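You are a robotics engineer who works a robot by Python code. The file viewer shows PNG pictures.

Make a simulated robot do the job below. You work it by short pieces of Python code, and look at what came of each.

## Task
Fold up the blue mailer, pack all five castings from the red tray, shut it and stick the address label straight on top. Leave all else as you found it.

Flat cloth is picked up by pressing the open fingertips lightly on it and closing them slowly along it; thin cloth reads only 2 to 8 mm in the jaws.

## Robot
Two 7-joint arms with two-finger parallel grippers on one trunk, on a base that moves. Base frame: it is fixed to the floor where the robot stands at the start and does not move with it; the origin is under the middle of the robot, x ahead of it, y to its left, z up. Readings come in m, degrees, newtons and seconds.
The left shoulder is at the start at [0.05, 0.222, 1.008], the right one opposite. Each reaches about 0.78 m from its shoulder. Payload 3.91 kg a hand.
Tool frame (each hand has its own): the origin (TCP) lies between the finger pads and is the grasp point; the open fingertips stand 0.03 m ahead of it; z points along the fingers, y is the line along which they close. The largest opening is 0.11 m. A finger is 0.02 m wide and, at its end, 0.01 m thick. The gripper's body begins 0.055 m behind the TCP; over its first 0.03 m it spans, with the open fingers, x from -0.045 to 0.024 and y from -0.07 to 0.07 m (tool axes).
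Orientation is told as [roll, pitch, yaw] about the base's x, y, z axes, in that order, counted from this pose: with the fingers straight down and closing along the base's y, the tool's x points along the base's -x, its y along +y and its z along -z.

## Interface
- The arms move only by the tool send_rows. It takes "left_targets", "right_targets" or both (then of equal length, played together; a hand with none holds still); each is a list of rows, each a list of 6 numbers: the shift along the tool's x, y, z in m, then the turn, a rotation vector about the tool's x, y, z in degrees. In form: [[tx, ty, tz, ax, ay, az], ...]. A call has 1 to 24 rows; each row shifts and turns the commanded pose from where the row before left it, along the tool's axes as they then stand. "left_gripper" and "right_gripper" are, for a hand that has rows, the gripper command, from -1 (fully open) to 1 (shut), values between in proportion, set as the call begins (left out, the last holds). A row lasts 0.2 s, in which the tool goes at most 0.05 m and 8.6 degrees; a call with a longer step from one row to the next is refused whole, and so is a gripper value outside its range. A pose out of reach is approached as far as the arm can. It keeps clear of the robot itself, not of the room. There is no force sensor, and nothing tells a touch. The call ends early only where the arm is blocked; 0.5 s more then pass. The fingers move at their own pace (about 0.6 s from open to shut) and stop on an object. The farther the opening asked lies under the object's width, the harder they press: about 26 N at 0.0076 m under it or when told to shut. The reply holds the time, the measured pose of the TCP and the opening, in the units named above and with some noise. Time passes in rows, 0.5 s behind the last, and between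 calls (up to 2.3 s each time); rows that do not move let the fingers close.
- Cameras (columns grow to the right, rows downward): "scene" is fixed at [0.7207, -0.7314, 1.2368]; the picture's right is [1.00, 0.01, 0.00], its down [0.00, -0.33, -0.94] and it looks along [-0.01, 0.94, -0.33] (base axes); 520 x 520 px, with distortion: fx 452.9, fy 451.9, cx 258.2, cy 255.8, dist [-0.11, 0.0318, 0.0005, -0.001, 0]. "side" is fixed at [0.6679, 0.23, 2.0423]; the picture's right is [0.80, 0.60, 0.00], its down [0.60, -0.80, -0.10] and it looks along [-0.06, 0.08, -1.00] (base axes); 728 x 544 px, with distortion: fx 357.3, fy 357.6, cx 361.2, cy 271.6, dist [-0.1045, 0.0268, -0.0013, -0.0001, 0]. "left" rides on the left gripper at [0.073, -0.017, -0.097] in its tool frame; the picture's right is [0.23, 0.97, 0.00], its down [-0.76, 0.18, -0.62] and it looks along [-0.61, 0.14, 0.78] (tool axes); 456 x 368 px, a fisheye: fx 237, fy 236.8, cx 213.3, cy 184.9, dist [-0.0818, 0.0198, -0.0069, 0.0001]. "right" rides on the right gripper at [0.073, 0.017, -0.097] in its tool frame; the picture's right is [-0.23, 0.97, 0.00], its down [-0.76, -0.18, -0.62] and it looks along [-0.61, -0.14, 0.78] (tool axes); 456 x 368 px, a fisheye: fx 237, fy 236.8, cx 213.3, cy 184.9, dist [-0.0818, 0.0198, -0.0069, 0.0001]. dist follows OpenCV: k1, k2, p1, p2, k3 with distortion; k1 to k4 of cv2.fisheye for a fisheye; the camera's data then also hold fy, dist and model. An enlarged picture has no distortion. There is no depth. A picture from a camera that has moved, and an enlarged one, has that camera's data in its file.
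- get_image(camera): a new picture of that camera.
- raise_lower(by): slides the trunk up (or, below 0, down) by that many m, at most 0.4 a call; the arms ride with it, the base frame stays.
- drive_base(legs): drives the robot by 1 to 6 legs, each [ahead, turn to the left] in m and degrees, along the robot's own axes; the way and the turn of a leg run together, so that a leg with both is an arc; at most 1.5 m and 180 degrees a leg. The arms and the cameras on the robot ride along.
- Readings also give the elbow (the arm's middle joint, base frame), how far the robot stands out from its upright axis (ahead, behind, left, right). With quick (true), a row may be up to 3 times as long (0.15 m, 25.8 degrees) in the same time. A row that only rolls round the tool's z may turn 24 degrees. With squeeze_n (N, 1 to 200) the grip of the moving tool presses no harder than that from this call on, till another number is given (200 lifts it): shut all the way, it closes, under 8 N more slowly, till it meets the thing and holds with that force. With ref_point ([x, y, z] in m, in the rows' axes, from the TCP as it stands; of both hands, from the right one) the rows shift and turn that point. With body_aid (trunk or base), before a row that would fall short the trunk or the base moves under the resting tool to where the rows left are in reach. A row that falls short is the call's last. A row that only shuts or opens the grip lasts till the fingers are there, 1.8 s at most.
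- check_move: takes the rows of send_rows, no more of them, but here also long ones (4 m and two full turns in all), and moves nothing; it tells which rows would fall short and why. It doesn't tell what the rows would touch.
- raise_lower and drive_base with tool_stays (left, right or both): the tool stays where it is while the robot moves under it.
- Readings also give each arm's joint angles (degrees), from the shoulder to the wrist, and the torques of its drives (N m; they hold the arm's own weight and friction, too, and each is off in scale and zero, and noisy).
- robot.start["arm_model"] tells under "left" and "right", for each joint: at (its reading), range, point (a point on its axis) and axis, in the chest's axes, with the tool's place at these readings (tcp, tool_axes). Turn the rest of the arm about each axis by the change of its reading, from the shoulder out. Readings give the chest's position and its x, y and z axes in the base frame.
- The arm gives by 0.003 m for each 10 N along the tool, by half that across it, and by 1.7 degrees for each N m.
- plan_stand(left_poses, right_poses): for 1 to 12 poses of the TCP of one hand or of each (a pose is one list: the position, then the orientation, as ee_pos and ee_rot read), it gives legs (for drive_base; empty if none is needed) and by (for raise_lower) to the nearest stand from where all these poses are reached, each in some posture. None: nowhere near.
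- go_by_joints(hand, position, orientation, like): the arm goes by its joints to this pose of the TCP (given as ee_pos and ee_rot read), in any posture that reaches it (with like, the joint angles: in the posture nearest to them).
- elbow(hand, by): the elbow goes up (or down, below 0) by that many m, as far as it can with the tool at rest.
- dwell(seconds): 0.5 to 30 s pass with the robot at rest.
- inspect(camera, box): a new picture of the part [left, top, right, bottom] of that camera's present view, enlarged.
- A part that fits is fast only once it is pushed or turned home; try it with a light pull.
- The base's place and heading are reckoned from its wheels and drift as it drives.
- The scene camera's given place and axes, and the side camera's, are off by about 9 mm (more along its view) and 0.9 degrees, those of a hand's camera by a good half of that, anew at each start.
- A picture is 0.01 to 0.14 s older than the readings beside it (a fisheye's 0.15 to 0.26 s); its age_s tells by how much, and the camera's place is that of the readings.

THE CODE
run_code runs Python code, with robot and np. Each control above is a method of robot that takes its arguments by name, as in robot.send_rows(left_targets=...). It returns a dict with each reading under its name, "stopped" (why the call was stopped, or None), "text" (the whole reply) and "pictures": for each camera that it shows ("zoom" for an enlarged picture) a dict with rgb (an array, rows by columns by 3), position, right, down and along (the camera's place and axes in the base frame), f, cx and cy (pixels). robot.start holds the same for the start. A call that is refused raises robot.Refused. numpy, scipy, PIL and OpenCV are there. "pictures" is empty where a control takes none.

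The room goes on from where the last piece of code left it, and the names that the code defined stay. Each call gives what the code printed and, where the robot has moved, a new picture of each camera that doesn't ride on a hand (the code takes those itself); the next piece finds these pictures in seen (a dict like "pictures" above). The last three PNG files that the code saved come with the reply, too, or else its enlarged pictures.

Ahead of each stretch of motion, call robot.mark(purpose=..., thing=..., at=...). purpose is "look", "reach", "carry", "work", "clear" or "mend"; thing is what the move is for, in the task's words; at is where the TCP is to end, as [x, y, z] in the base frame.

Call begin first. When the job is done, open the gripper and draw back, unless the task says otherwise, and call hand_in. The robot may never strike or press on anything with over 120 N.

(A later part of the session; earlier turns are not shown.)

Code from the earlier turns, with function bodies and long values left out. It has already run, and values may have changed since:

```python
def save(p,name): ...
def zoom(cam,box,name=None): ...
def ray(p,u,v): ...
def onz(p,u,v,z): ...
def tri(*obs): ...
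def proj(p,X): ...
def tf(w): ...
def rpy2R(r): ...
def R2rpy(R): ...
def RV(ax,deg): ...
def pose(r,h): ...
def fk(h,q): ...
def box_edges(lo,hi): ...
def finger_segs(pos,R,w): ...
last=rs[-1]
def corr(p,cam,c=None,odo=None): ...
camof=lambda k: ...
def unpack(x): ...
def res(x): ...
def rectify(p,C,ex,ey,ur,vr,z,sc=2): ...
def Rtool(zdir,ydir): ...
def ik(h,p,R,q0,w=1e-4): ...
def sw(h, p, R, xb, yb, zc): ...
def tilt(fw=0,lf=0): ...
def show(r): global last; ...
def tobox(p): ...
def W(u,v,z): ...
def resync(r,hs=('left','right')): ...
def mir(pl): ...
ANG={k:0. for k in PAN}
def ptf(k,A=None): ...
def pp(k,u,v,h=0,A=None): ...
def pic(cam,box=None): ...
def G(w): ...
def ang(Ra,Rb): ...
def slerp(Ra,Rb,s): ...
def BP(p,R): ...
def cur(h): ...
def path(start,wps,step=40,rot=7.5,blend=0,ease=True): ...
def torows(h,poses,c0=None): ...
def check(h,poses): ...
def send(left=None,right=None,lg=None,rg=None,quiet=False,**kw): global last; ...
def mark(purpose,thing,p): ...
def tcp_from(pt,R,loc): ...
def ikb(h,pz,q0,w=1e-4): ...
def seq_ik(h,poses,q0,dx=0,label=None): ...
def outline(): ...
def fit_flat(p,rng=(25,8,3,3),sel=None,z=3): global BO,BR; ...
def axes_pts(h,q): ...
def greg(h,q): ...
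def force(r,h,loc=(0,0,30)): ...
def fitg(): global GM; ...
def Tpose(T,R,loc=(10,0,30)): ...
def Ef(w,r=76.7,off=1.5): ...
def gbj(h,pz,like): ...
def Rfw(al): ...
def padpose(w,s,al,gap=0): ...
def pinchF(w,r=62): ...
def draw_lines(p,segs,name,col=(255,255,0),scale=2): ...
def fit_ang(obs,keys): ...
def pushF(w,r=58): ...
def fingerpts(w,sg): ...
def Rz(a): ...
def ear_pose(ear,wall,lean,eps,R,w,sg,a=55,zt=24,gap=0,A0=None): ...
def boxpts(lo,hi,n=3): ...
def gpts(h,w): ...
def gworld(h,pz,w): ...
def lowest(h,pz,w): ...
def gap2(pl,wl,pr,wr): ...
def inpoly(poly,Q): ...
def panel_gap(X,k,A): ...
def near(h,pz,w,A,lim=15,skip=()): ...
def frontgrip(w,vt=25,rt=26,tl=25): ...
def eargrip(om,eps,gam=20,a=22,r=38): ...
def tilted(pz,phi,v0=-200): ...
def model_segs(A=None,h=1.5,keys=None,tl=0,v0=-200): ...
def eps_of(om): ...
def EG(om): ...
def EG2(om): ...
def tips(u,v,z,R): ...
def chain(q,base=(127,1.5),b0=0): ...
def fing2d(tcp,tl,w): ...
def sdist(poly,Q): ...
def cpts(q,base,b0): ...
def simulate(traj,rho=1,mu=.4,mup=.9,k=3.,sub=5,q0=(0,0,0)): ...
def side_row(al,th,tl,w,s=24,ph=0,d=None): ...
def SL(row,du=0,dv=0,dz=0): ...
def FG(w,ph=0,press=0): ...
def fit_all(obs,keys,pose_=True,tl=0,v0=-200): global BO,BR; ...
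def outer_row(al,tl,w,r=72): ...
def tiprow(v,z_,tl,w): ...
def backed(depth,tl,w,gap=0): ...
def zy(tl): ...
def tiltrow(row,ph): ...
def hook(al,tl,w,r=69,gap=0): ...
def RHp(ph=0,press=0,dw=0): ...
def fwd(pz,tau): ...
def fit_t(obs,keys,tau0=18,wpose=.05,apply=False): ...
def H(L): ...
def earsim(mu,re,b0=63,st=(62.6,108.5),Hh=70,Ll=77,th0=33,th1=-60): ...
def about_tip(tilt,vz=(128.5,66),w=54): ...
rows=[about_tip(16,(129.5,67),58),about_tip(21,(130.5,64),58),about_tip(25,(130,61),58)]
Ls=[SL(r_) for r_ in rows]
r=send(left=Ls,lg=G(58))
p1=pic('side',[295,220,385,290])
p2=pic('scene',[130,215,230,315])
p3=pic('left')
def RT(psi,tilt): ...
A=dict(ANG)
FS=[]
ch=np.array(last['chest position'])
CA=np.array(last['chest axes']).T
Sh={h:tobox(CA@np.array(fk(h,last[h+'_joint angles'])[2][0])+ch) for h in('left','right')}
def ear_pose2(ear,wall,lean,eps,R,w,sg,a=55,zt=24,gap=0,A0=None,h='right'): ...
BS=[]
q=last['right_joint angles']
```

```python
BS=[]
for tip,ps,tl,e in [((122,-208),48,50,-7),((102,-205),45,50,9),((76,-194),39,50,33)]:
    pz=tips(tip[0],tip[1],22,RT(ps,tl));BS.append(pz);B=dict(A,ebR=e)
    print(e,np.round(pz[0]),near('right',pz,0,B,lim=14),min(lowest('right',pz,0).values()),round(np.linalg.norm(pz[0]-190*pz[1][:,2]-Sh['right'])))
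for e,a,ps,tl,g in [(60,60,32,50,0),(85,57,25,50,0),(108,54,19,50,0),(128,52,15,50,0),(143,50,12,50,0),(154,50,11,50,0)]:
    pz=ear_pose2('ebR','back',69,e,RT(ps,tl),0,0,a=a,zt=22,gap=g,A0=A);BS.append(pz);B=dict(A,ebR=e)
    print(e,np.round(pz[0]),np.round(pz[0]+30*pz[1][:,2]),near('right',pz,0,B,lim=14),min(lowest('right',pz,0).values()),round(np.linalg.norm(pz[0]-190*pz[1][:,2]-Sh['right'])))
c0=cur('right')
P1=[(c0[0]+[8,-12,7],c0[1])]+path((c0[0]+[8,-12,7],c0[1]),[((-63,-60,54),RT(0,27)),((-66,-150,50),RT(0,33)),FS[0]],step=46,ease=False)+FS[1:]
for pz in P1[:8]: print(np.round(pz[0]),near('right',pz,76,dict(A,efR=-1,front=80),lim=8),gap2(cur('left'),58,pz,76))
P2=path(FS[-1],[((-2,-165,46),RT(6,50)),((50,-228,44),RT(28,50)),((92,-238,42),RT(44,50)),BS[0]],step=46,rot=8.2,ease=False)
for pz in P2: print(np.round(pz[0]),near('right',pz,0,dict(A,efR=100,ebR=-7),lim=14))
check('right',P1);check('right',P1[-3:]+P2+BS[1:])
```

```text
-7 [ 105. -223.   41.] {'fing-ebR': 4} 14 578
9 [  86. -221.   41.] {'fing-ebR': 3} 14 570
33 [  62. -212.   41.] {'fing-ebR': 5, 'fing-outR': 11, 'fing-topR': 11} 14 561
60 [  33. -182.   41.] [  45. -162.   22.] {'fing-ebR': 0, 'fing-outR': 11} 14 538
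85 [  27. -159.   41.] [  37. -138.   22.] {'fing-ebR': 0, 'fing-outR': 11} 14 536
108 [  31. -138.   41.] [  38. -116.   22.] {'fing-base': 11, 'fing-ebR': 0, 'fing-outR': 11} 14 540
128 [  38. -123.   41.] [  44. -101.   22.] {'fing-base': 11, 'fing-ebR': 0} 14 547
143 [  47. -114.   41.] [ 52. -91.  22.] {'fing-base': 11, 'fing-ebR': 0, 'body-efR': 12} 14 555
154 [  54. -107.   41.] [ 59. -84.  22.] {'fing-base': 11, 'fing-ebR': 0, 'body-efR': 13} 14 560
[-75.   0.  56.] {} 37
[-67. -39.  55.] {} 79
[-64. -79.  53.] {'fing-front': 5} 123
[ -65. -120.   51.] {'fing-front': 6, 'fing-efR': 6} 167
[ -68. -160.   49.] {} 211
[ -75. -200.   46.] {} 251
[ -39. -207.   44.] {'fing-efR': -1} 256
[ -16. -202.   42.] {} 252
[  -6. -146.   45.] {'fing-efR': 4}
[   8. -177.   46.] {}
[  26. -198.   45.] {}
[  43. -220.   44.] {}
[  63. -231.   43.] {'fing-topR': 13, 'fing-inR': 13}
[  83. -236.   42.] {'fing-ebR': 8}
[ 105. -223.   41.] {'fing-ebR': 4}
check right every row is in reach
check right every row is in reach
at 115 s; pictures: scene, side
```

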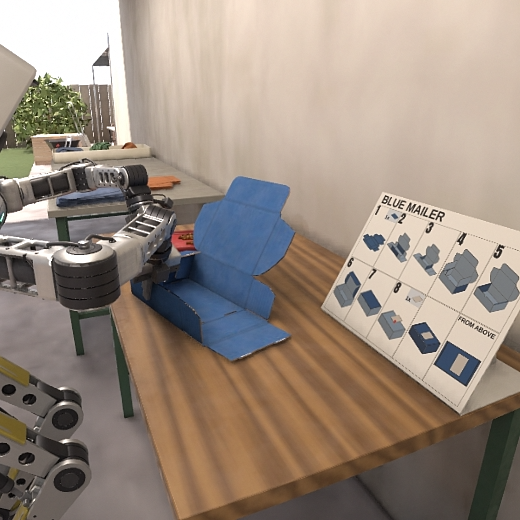

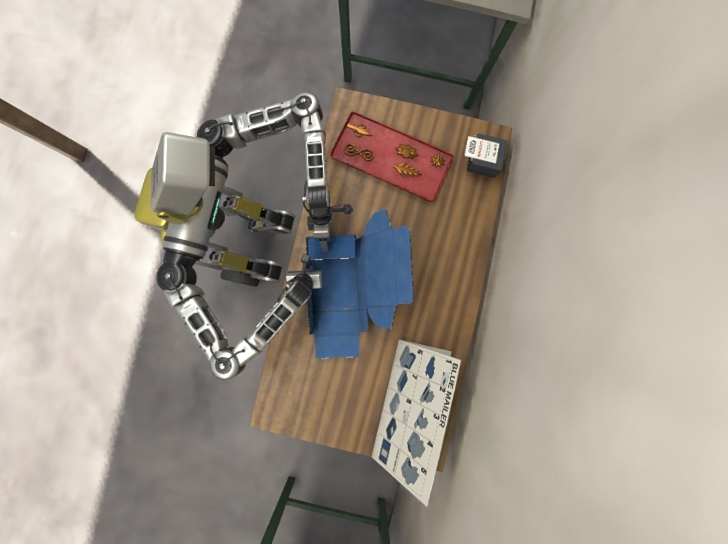

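```python
uS=-17.5
mark('clear','front wall of the blue mailer',c0[0]+[0,0,7])
r=send(left=[SL(about_tip(25,(132,56),58))])
r=send(right=[(c0[0]+[1,-1,6.5],c0[1])],rg=G(76))
print(force(r,'left'),force(r,'right'))
p1=pic('side',[295,220,385,290]);p2=pic('side',[290,270,410,365])
draw_lines(p1,[],'a.png',scale=2);draw_lines(p2,model_segs(dict(ANG,front=78)),'b.png',scale=2)
```

```text
l err mm [-1.  -1.8 11.4] deg [-1.4 -0.6  0.1] box [-18.5 116.5 106.8] w 0.0587 q [93.9, 31.7, -85.8, 104.3, -84.8, 68.9, 87.9] tq [5.63, 1.48, 0.23, -0.71, -0.31, 1.45, 0.1] elb [-48. 485. 246.]
r err mm [-1.2 -0.4  6.9] deg [ 0.5 -0.6 -0.2] box [-84.1  11.9  55.6] w 0.0028 q [88.0, 47.9, -88.1, 109.5, -74.5, 71.0, -46.9] tq [5.93, -1.98, 1.92, 0.32, 0.08, 0.05, -0.01] elb [-302. -264.  219.]
clock: 115.1 | left joints allow a turn about the tool's z of: [260.0, -80.0] | robot x, y, heading: [0.0483, 0.1403, 24.7] | chest position: [0.0439, 0.1397, 1.0096] | stopped: None
l err mm [-1.2 -2.9 10.3] deg [-1.2 -0.4 -0. ] box [-18.7 115.5 105.7] w 0.0588 q [93.8, 31.8, -85.8, 104.4, -84.8, 68.8, 88.0] tq [6.48, 1.21, 0.78, -1.76, -0.41, 1.54, 0.09] elb [-46. 485. 248.]
r err mm [ 1.1  1.2 -0.2] deg [-0.   0.   0.3] box [-80.8  12.5  55. ] w 0.0758 q [88.3, 47.2, -88.1, 108.9, -74.2, 71.9, -47.0] tq [10.53, -0.6, 5.82, -0.24, 0.23, -0.37, -0.05] elb [-297. -262.  224.]
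clock: 116.6 | right joints allow a turn about the tool's z of: [250.0, -120.0] | robot x, y, heading: [0.0483, 0.1403, 24.7] | chest position: [0.0449, 0.1399, 1.0084] | stopped: None
(array([-2. , -2.5, 15.5]), array([-0.4 ,  0.08,  0.54,  0.91, -0.11,  0.02, -0.12])) (array([-0.6, -1.3,  3.6]), array([-0.52,  0.18,  0.67,  0.45, -0.05,  0.  ,  0.05]))
at 117 s; pictures: scene, side, a.png, b.png
```

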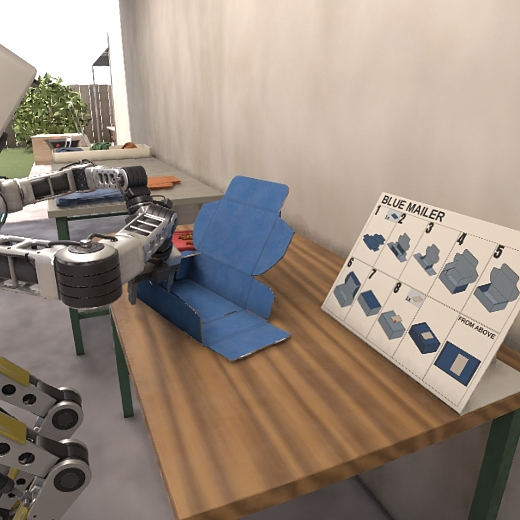

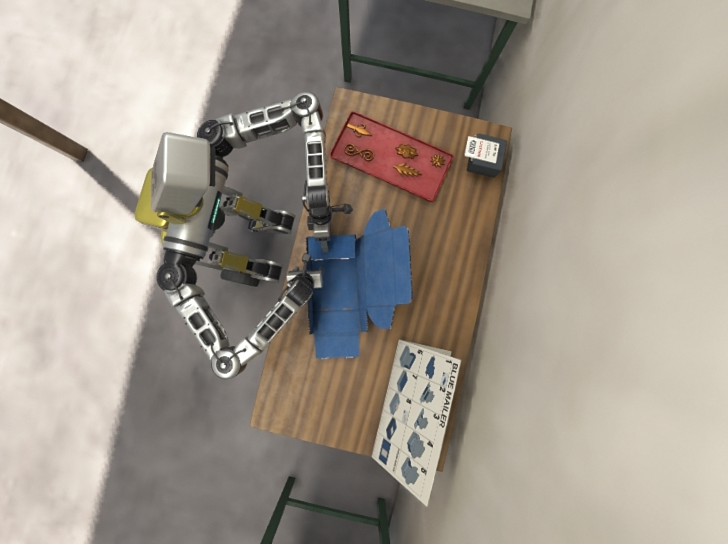

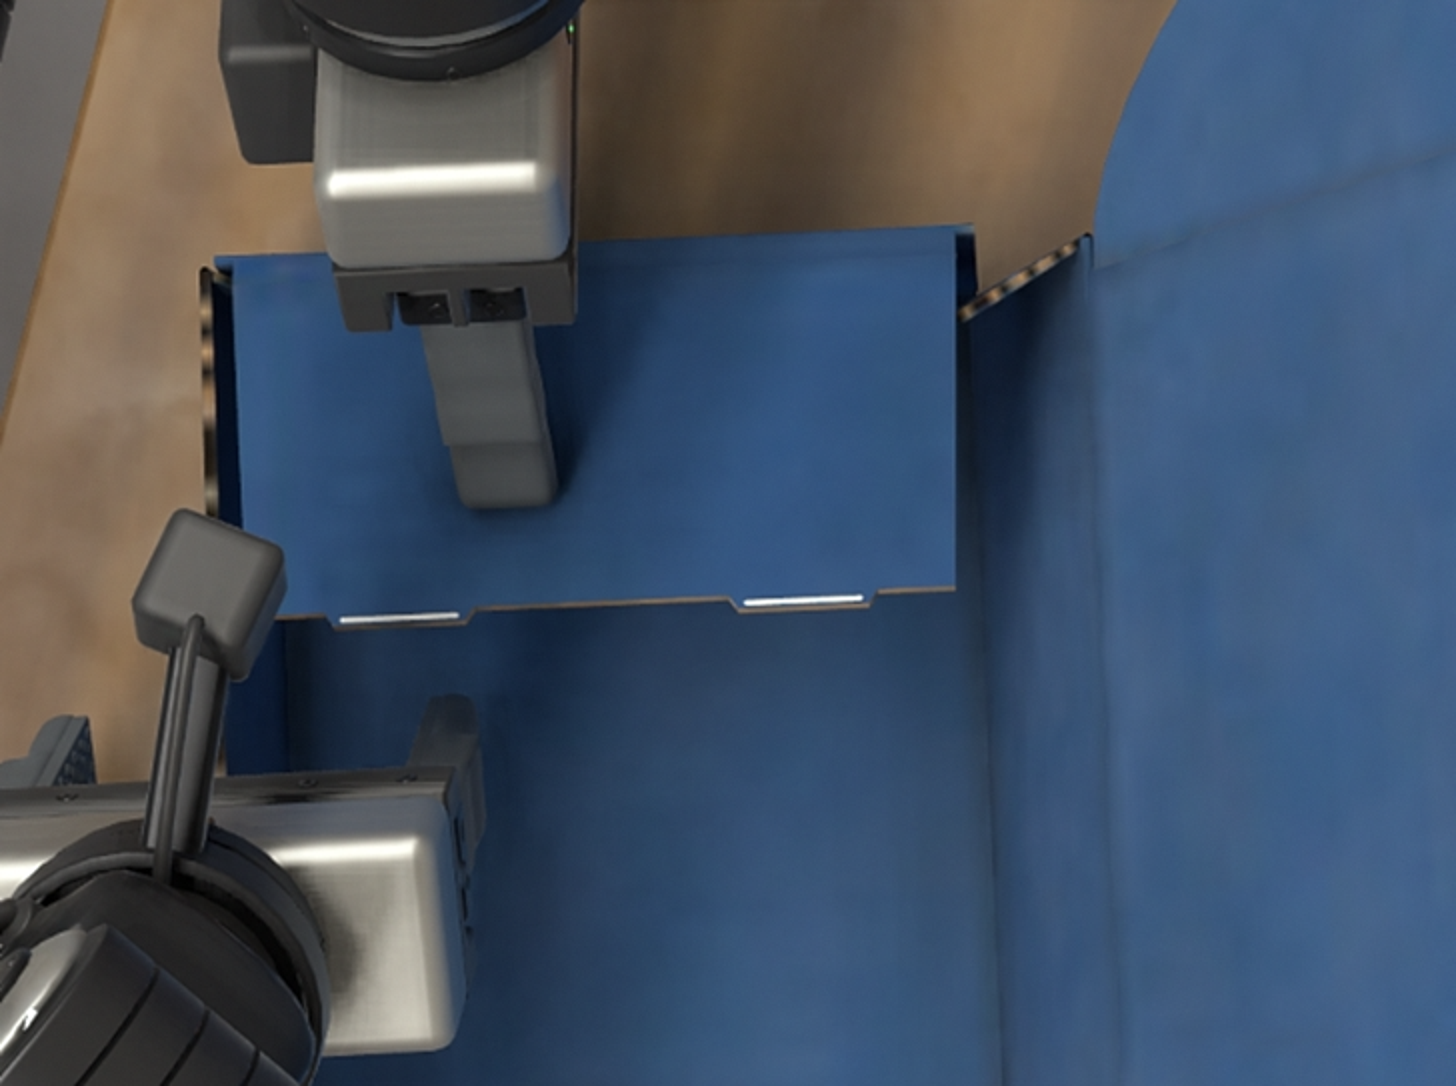

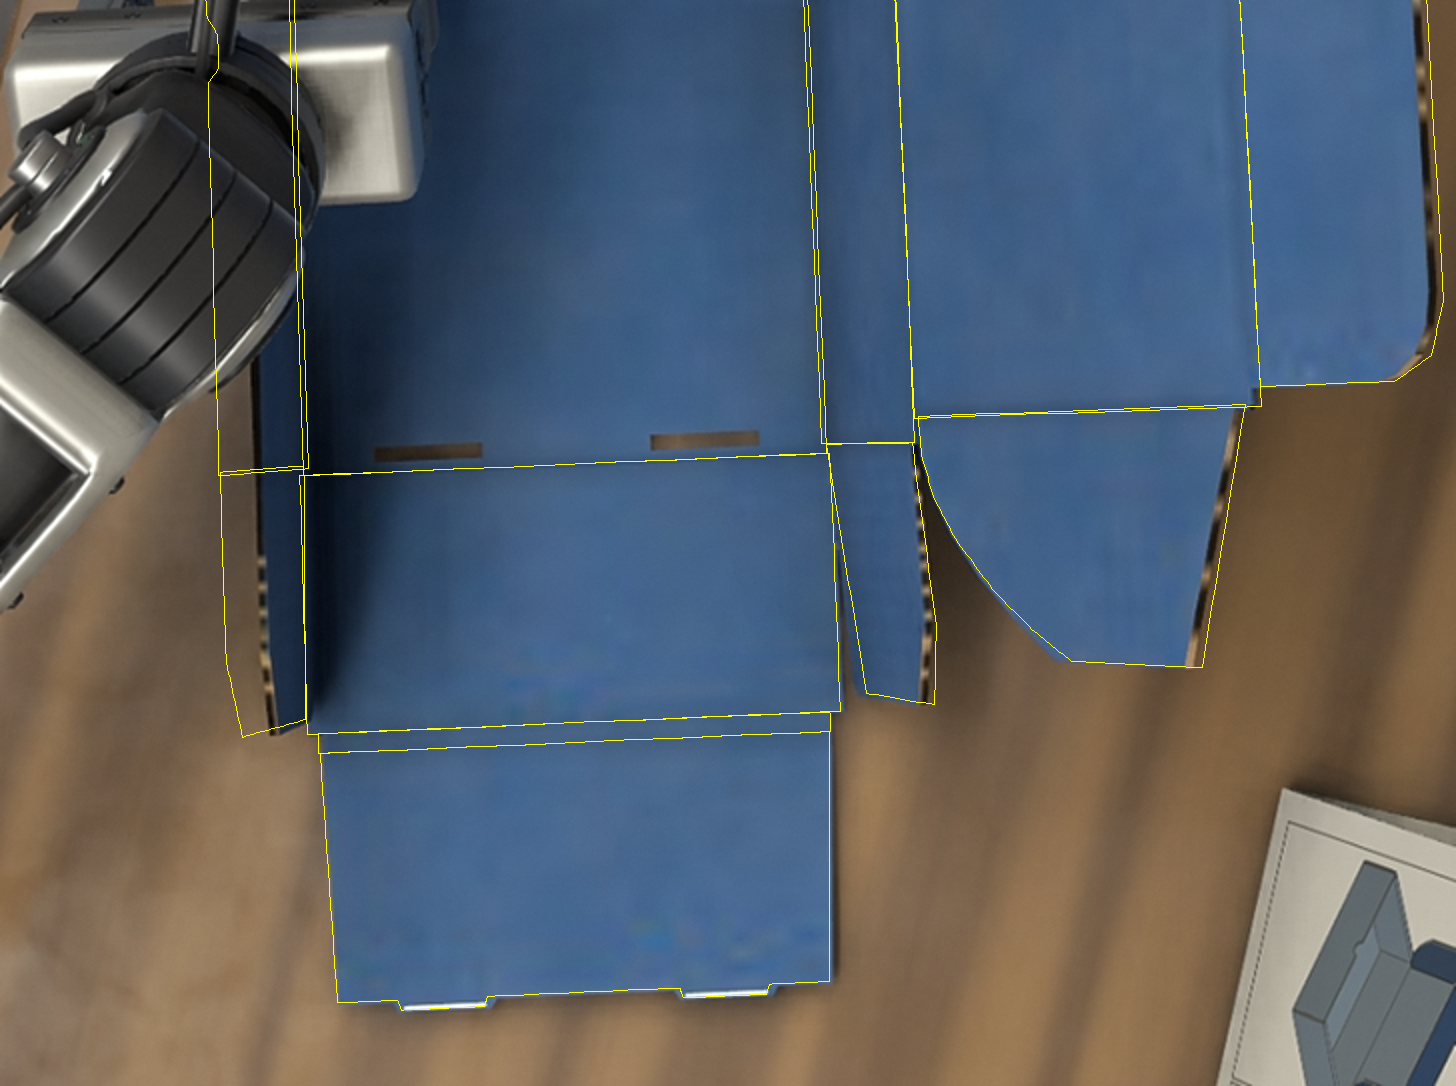

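```python
A=dict(ANG);A['front']=86
FS=[]
for e,a,tl,g in [(-1,58,38,14),(12,62,43,0),(35,62,47,0),(60,60,50,0),(85,57,50,0),(108,54,50,0),(128,52,50,0),(143,50,50,0),(153,50,50,0)]:
    pz=ear_pose2('efR','front',86,e,RT(0,tl),76,-1,a=a,zt=22,gap=g,A0=A);FS.append(pz);print(e,np.round(pz[0]),near('right',pz,76,dict(A,efR=e),lim=10))
P1=path(cur('right'),[((-72,-20,55),RT(0,26)),((-66,-140,50),RT(0,33)),FS[0]],step=45,ease=True)[:-1]+FS+[FS[-1]]
print([np.round(p[0]) for p in P1[:7]])
mark('work','front right ear of the blue mailer',FS[-1][0])
r=send(right=P1)
print(force(r,'left'),force(r,'right'))
p1=pic('side',[295,220,385,290]);p2=pic('side',[290,270,410,365]);p3=pic('right')
draw_lines(p1,[],'a.png',scale=1);draw_lines(p2,model_segs(dict(A,efR=153)),'b.png',scale=2);draw_lines(p3,model_segs(dict(A,efR=153)),'c.png',scale=2)
```

```text
-1 [ -65. -200.   46.] {}
12 [ -35. -207.   44.] {'fing-efR': 0}
35 [ -12. -202.   42.] {'fing-efR': 0}
60 [   7. -185.   41.] {'fing-efR': 0}
85 [  16. -160.   41.] {'fing-efR': 0}
108 [  14. -137.   41.] {'fing-efR': 0}
128 [   5. -120.   41.] {'fing-efR': 0}
143 [  -4. -111.   41.] {'fing-efR': 0}
153 [ -11. -106.   41.] {'fing-efR': 0}
[array([-76.,  -9.,  55.]), array([-70., -51.,  54.]), array([-68., -94.,  52.]), array([ -66., -137.,   50.]), array([ -65., -179.,   47.]), array([ -65., -200.,   46.]), array([ -35., -207.,   44.])]
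l err mm [-1.4 -1.4  7.7] deg [-1.2 -0.3  0.1] box [-18.9 117.  103.1] w 0.0585 q [94.8, 31.7, -86.9, 104.3, -84.1, 68.2, 88.0] tq [7.28, 1.24, 1.94, -1.72, -0.35, 1.29, 0.06] elb [-50. 485. 252.]
r err mm [-0.6  0.7 -0.8] deg [-0.2 -0.1 -0.2] box [ -11.6 -104.9   40.5] w 0.0757 q [76.9, 46.0, -79.7, 67.3, -48.8, 83.9, -88.5] tq [12.99, 1.13, 5.85, 0.7, 1.05, 0.12, -0.05] elb [-297. -260.  179.]
clock: 119.9 | right joints allow a turn about the tool's z of: [280.0, -90.0] | robot x, y, heading: [0.0482, 0.1403, 24.7] | chest position: [0.045, 0.1414, 1.0064] | stopped: None
(array([-1.7, -2.5, 12.9]), array([-0.22, -0.01,  0.38,  0.86, -0.11,  0.02, -0.09])) (array([ 0.9, -1.1,  0.6]), array([ 0.49, -0.56,  0.89,  0.77, -0.21,  0.06,  0.05]))
at 120 s; pictures: scene, side, a.png, b.png, c.png
```

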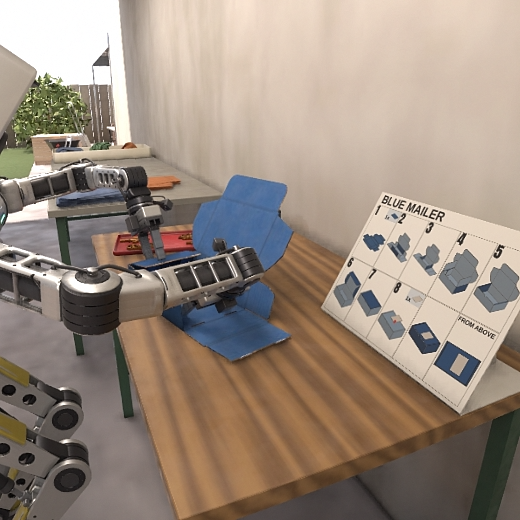

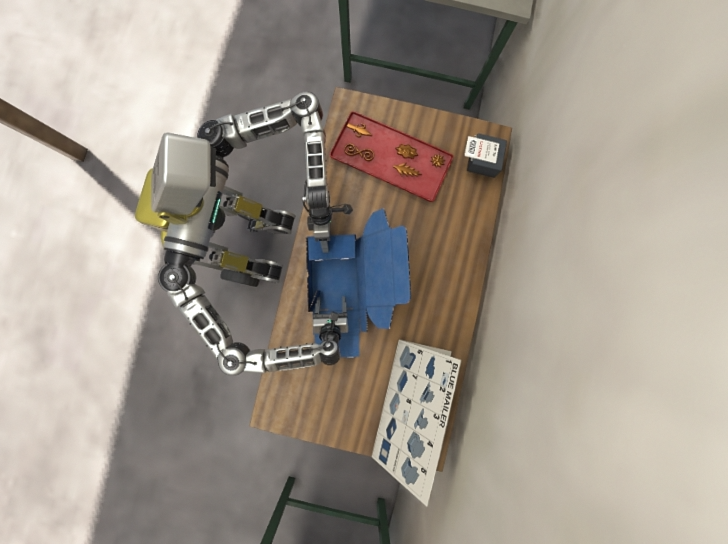

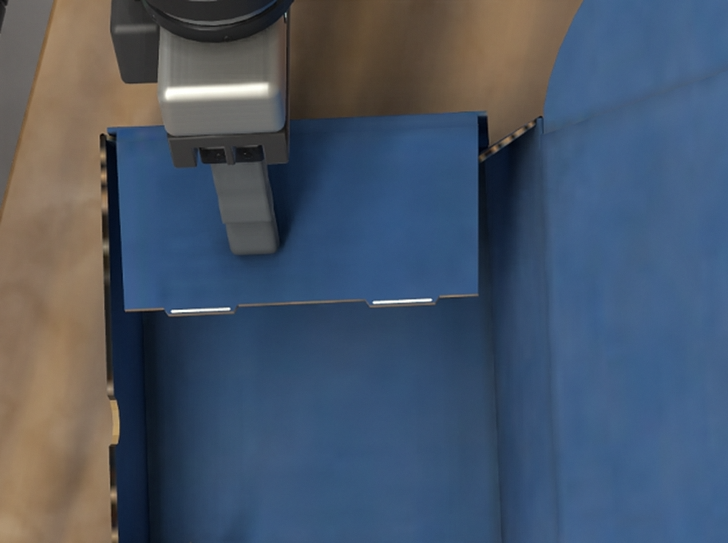

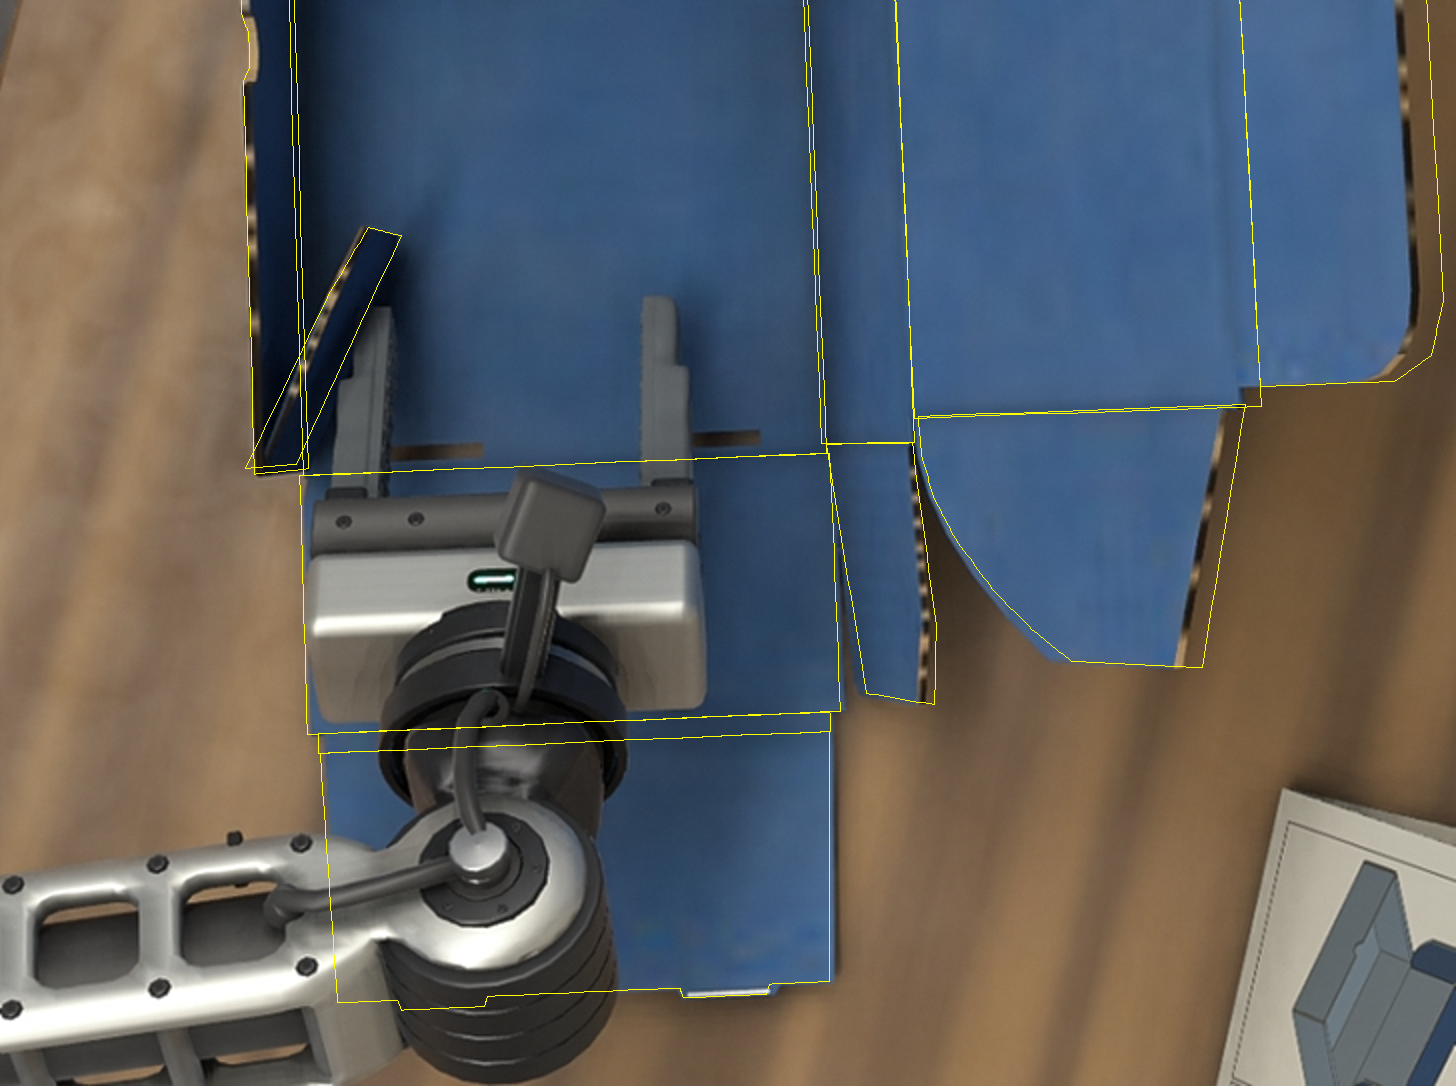

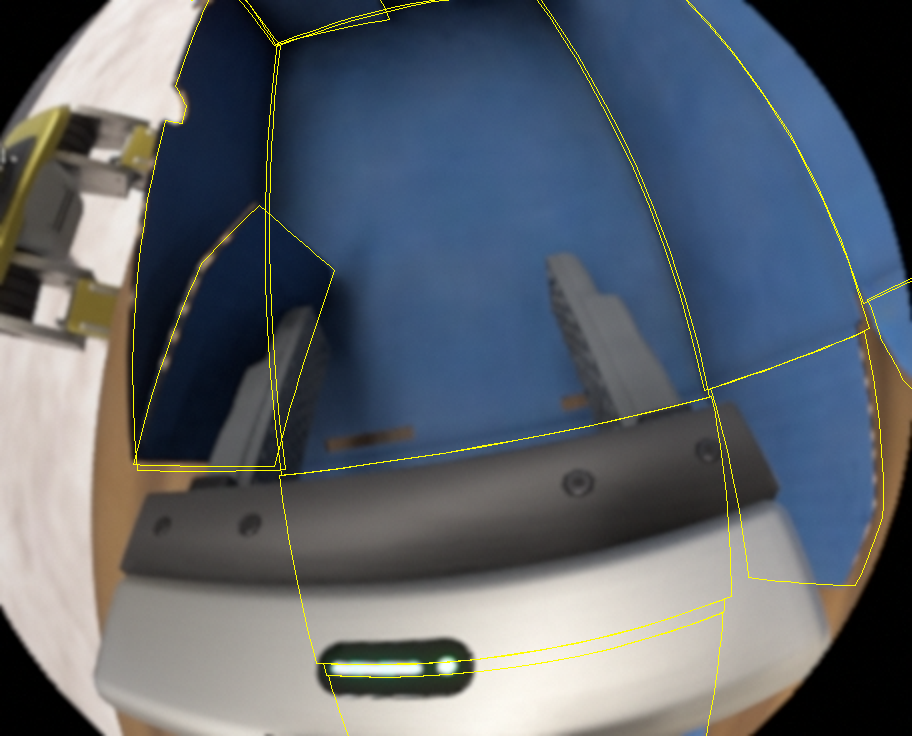

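```python
A=dict(ANG,front=86,back=70,lid=-12,efR=88)
BS=[tips(122,-208,22,RT(48,50)),tips(102,-204,22,RT(45,50)),tips(75,-191,22,RT(39,50))]
for e,a,ps,tl,g in [(60,60,32,50,0),(85,57,25,50,0),(108,54,19,50,0),(128,52,15,50,0),(142,50,12,50,0),(151,50,11,50,0)]:
    BS.append(ear_pose2('ebR','back',70,e,RT(ps,tl),0,0,a=a,zt=22,gap=g,A0=A))
P2=path(cur('right'),[((2,-172,46),RT(8,50)),((50,-230,44),RT(28,50)),((90,-243,42),RT(43,50)),BS[0]],step=44,rot=8.0,ease=False)
P2=[(0.6*cur('right')[0]+0.4*P2[0][0],cur('right')[1])]+P2
for pz in P2: print(np.round(pz[0]),near('right',pz,0,dict(A,efR=100,ebR=-7),lim=14))
mark('work','back right ear of the blue mailer',BS[-1][0])
r=send(right=P2+[BS[0]]+BS[1:]+[BS[-1]],rg=G(2))
print(force(r,'left'),force(r,'right'))
p1=pic('side',[295,220,385,290]);p2=pic('side',[290,270,410,365]);p3=pic('right')
draw_lines(p1,[],'a.png',scale=1);draw_lines(p2,model_segs(dict(A,ebR=151)),'b.png',scale=2);draw_lines(p3,model_segs(dict(A,ebR=151)),'c.png',scale=2)
```

```text
[  -8. -122.   42.] {'fing-base': 12, 'fing-efR': -1}
[  -3. -146.   44.] {'fing-efR': 4}
[   8. -180.   46.] {}
[  26. -201.   45.] {}
[  44. -223.   44.] {}
[  63. -234.   43.] {'fing-inR': 13}
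[  83. -241.   42.] {'fing-ebR': 12}
[ 105. -223.   41.] {'fing-ebR': 4}
l err mm [-0.1 -1.6  7. ] deg [-1.2 -0.2  0.1] box [-17.6 116.8 102.4] w 0.0585 q [94.5, 31.7, -87.0, 104.2, -84.2, 68.1, 87.9] tq [7.74, 1.2, 2.74, -1.74, -0.31, 0.97, 0.04] elb [-50. 485. 252.]
r err mm [ 0.4  0.1 -0.2] deg [-0.2  0.2  0.2] box [  52.4 -108.4   41.1] w 0.0002 q [78.1, 37.2, -79.1, 53.0, -50.1, 80.1, -85.0] tq [14.98, 0.81, 5.33, 1.01, 0.85, -0.38, 0.02] elb [-260. -230.  178.]
clock: 123.7 | right joints allow a turn about the tool's z of: [280.0, -90.0] | robot x, y, heading: [0.0482, 0.1403, 24.7] | chest position: [0.0451, 0.1422, 1.0092] | stopped: None
(array([-1.6, -1.7, 11.4]), array([-0.07, -0.21,  0.3 ,  0.89, -0.12,  0.04, -0.07])) (array([-1.4, -0.5,  0.9]), array([ 0.1 , -0.42,  0.91,  0.13, -0.14,  0.05, -0.02]))
at 124 s; pictures: scene, side, a.png, b.png, c.png
```

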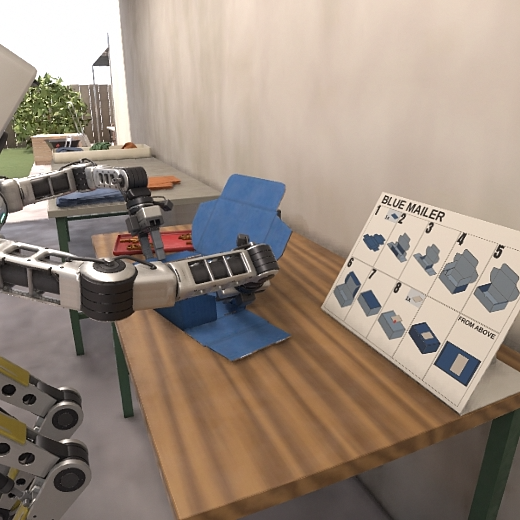

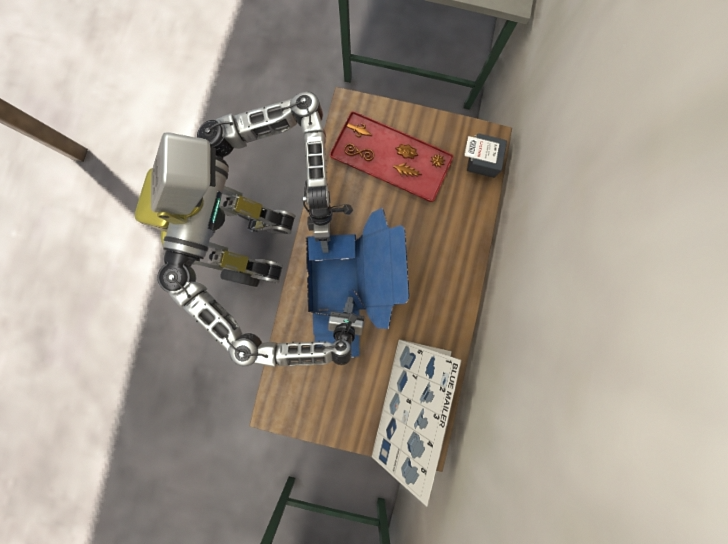

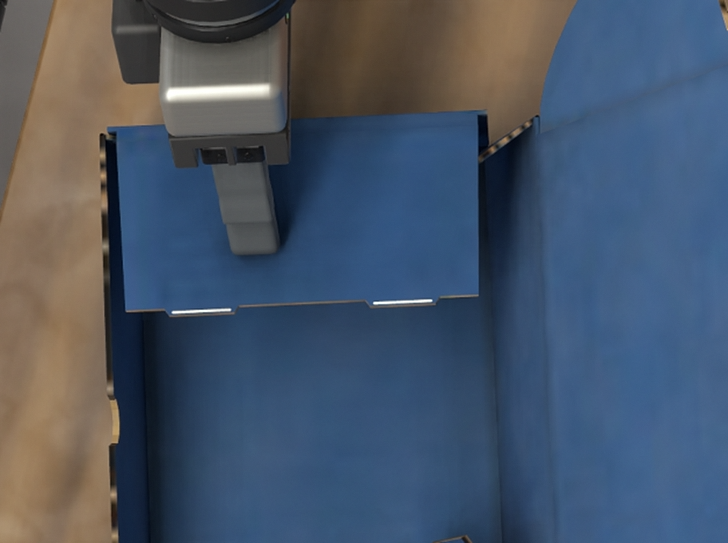

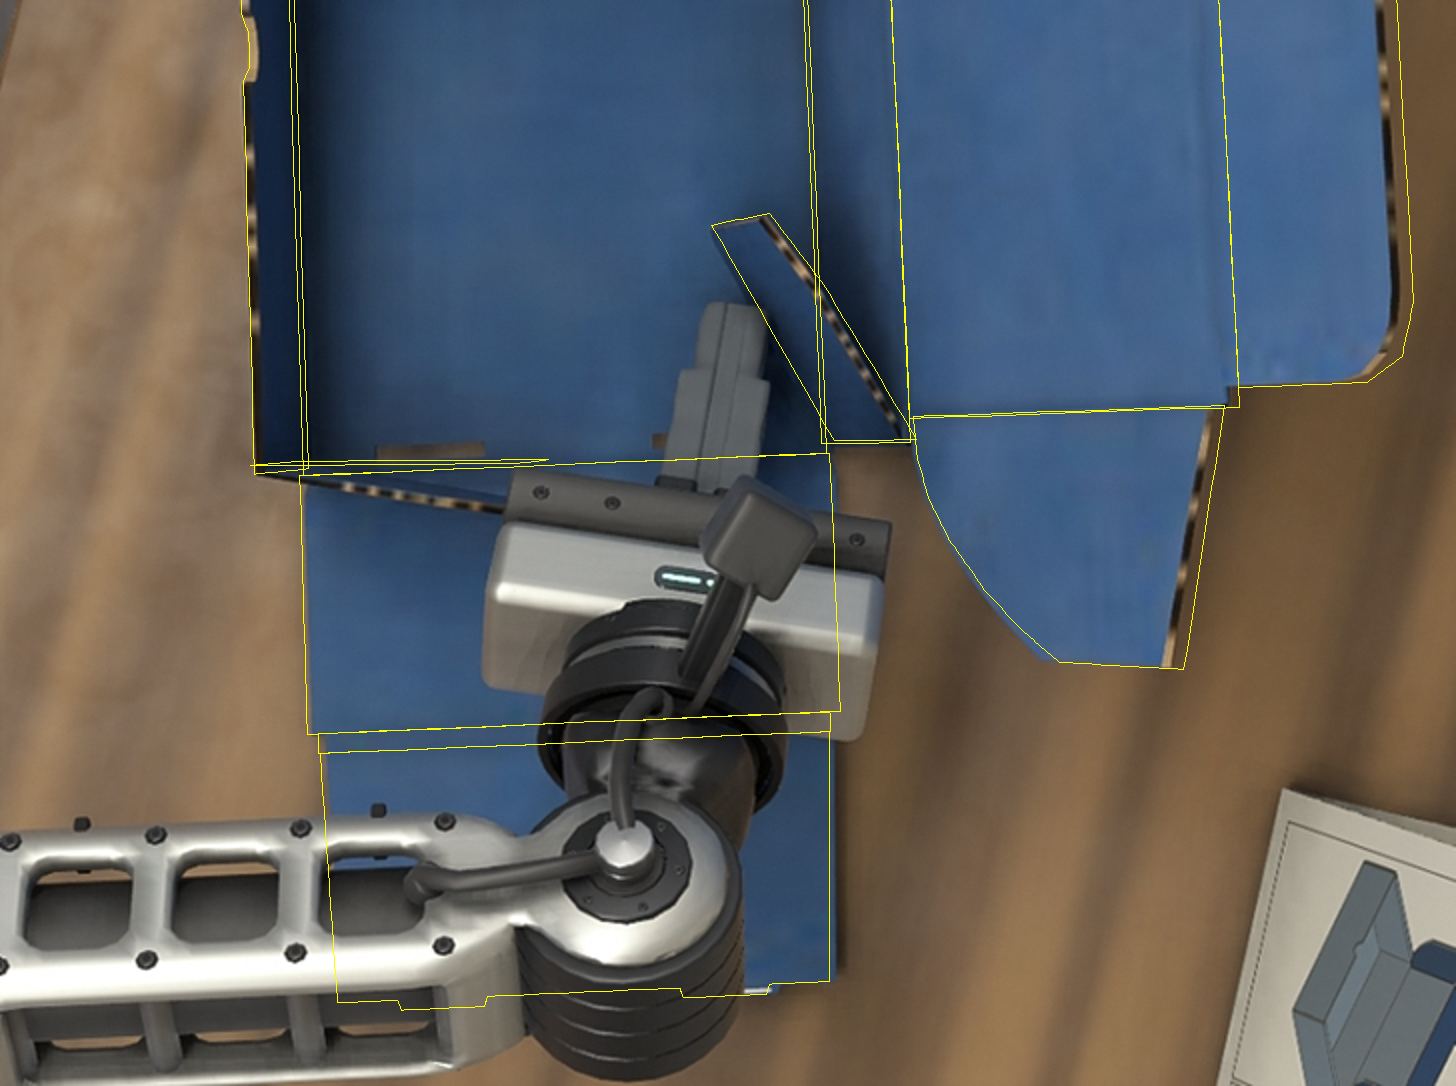

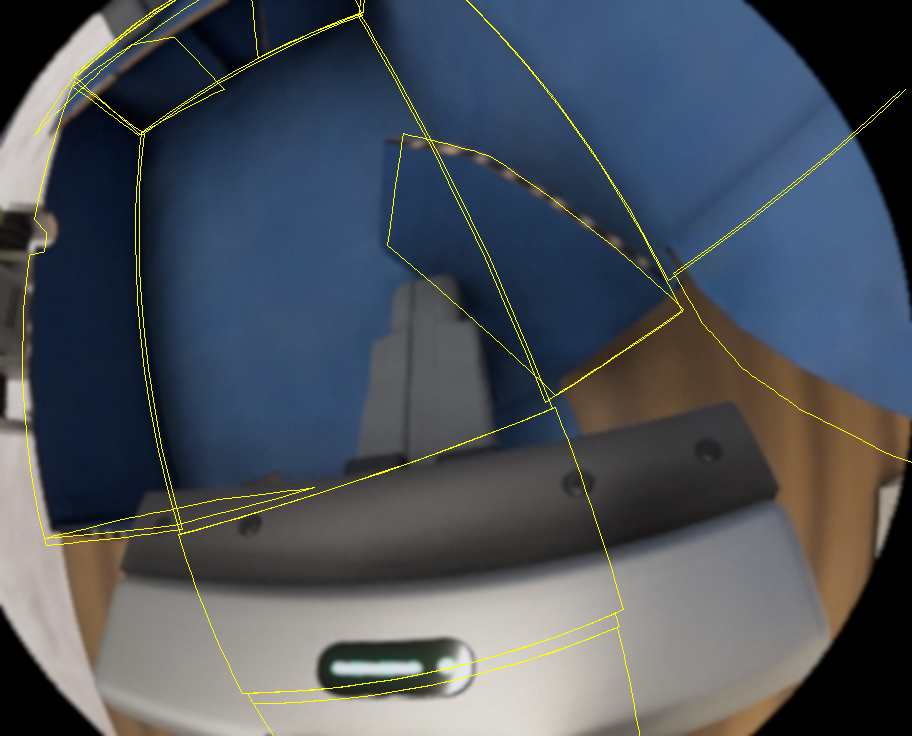

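```python
c0=cur('right')
wp=[tips(44,-140,58,RT(8,44)),tips(38,-160,88,RT(4,30)),tips(31,-145,103,RT(0,15)),tips(29,-135,102,RT(0,8))]
P3=path(c0,wp,step=42,rot=8.0,blend=.5)
A=dict(ANG,front=86,back=72,lid=-12,efR=79,ebR=80)
for pz in P3: print(np.round(pz[0]+30*pz[1][:,2]),near('right',pz,2,A,lim=10))
check('right',P3)
mark('reach','right ears of the blue mailer',P3[-1][0])
r=send(right=P3)
p2=pic('side',[290,270,410,365]);p3=pic('right');p1=pic('scene',[150,250,280,380])
draw_lines(p1,model_segs(A),'a.png',scale=2);draw_lines(p2,model_segs(A),'b.png',scale=2);draw_lines(p3,model_segs(A),'c.png',scale=2)
```

```text
[  53. -100.   31.] {'fing-ebR': -1, 'body-ebR': 5}
[  46. -130.   52.] {'fing-ebR': -1}
[  42. -147.   68.] {'fing-ebR': 1}
[  39. -156.   83.] {}
[  36. -155.   93.] {}
[  32. -148.   99.] {}
[  30. -140.  102.] {}
[  29. -135.  102.] {}
check right every row is in reach
l err mm [-0.1 -1.6  6.5] deg [-1.1 -0.2  0.1] box [-17.6 116.8 101.9] w 0.0585 q [94.2, 31.7, -87.3, 104.3, -84.5, 67.9, 87.9] tq [8.08, 1.7, 3.19, -1.65, -0.26, 0.84, 0.04] elb [-46. 483. 252.]
r err mm [-0.3  1.2 -0.8] deg [-0.4 -0.   0.1] box [  28.7 -137.9  130.9] w 0.0002 q [101.6, 34.2, -93.4, 64.5, -75.1, 94.9, -74.0] tq [14.64, -0.51, 5.24, -0.86, 0.06, -0.12, 0.0] elb [-252. -221.  284.]
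clock: 125.7 | right joints allow a turn about the tool's z of: [250.0, -90.0] | robot x, y, heading: [0.0483, 0.1403, 24.7] | chest position: [0.0443, 0.14, 1.0104] | stopped: None
at 126 s; pictures: scene, side, a.png, b.png, c.png
```

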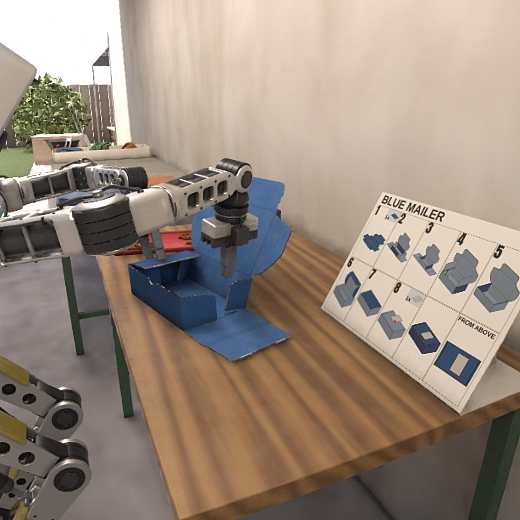

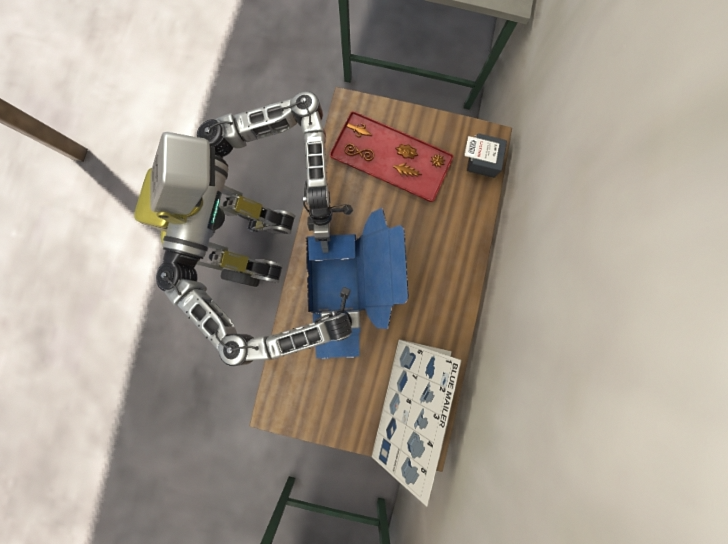

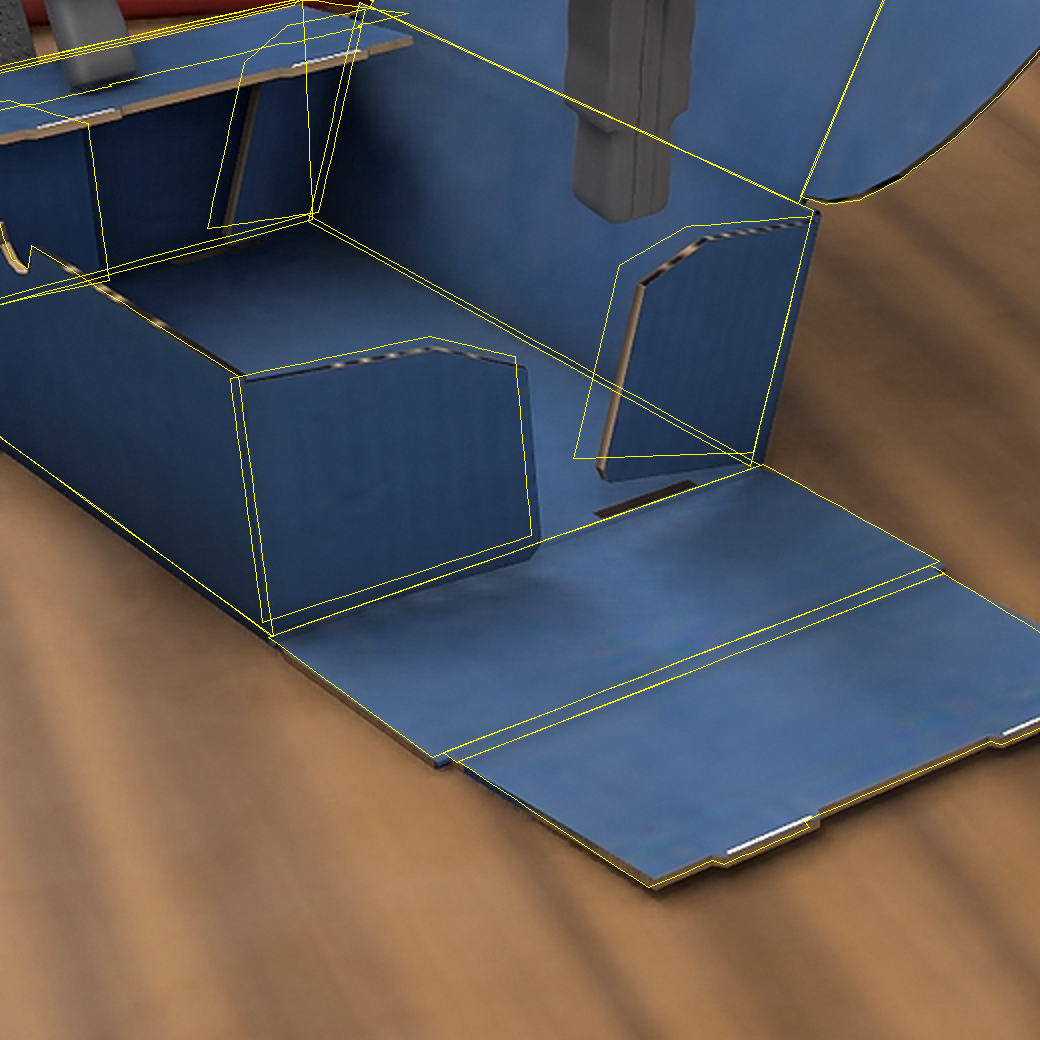

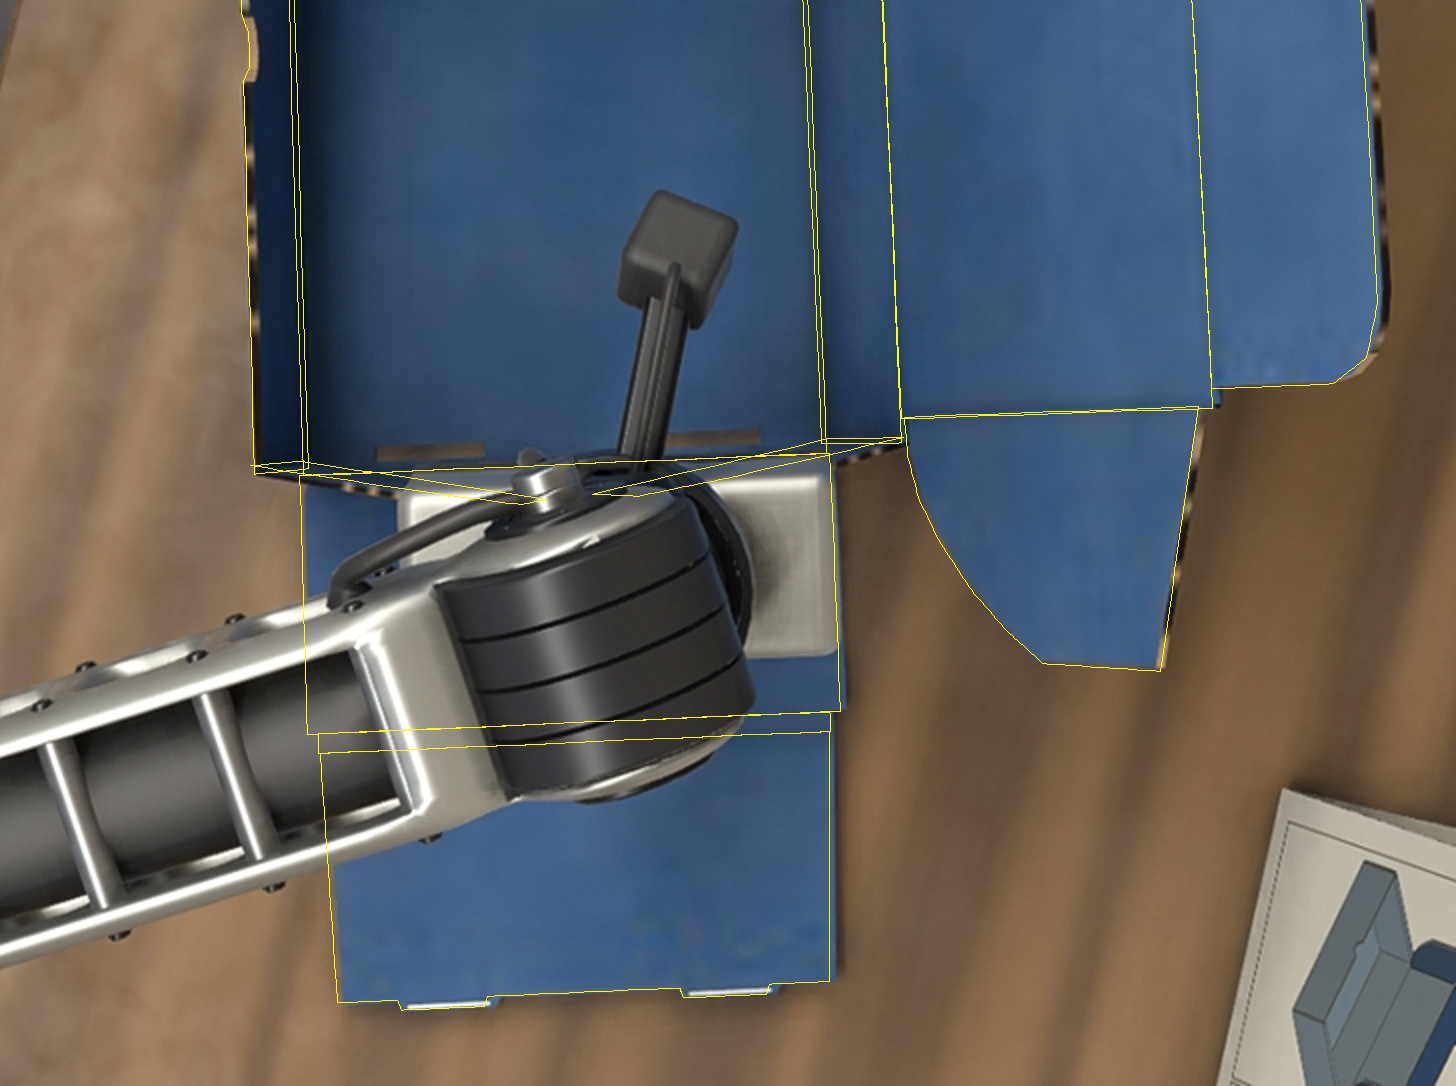

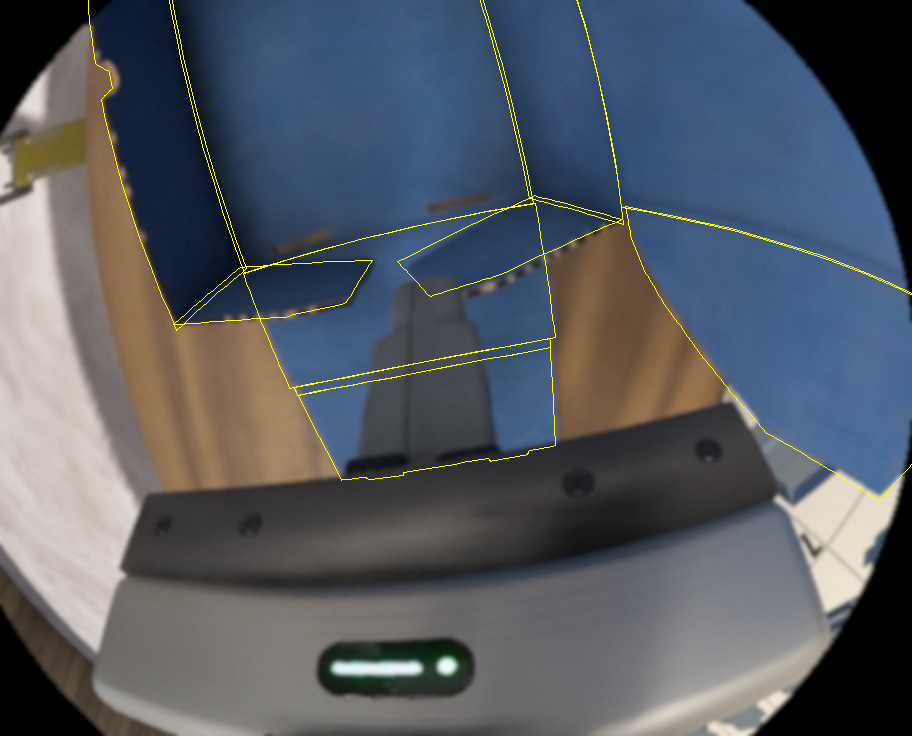

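```python
p4=pic('right',[80,90,320,190]);draw_lines(p4,[],'a.png',scale=2)
p5=pic('scene',[170,265,260,335]);draw_lines(p5,[],'b.png',scale=2)
print(p4['rgb'].shape,p5['rgb'].shape)
```

```text
(456, 456, 3) (520, 520, 3)
at 126 s; pictures: a.png, b.png
```

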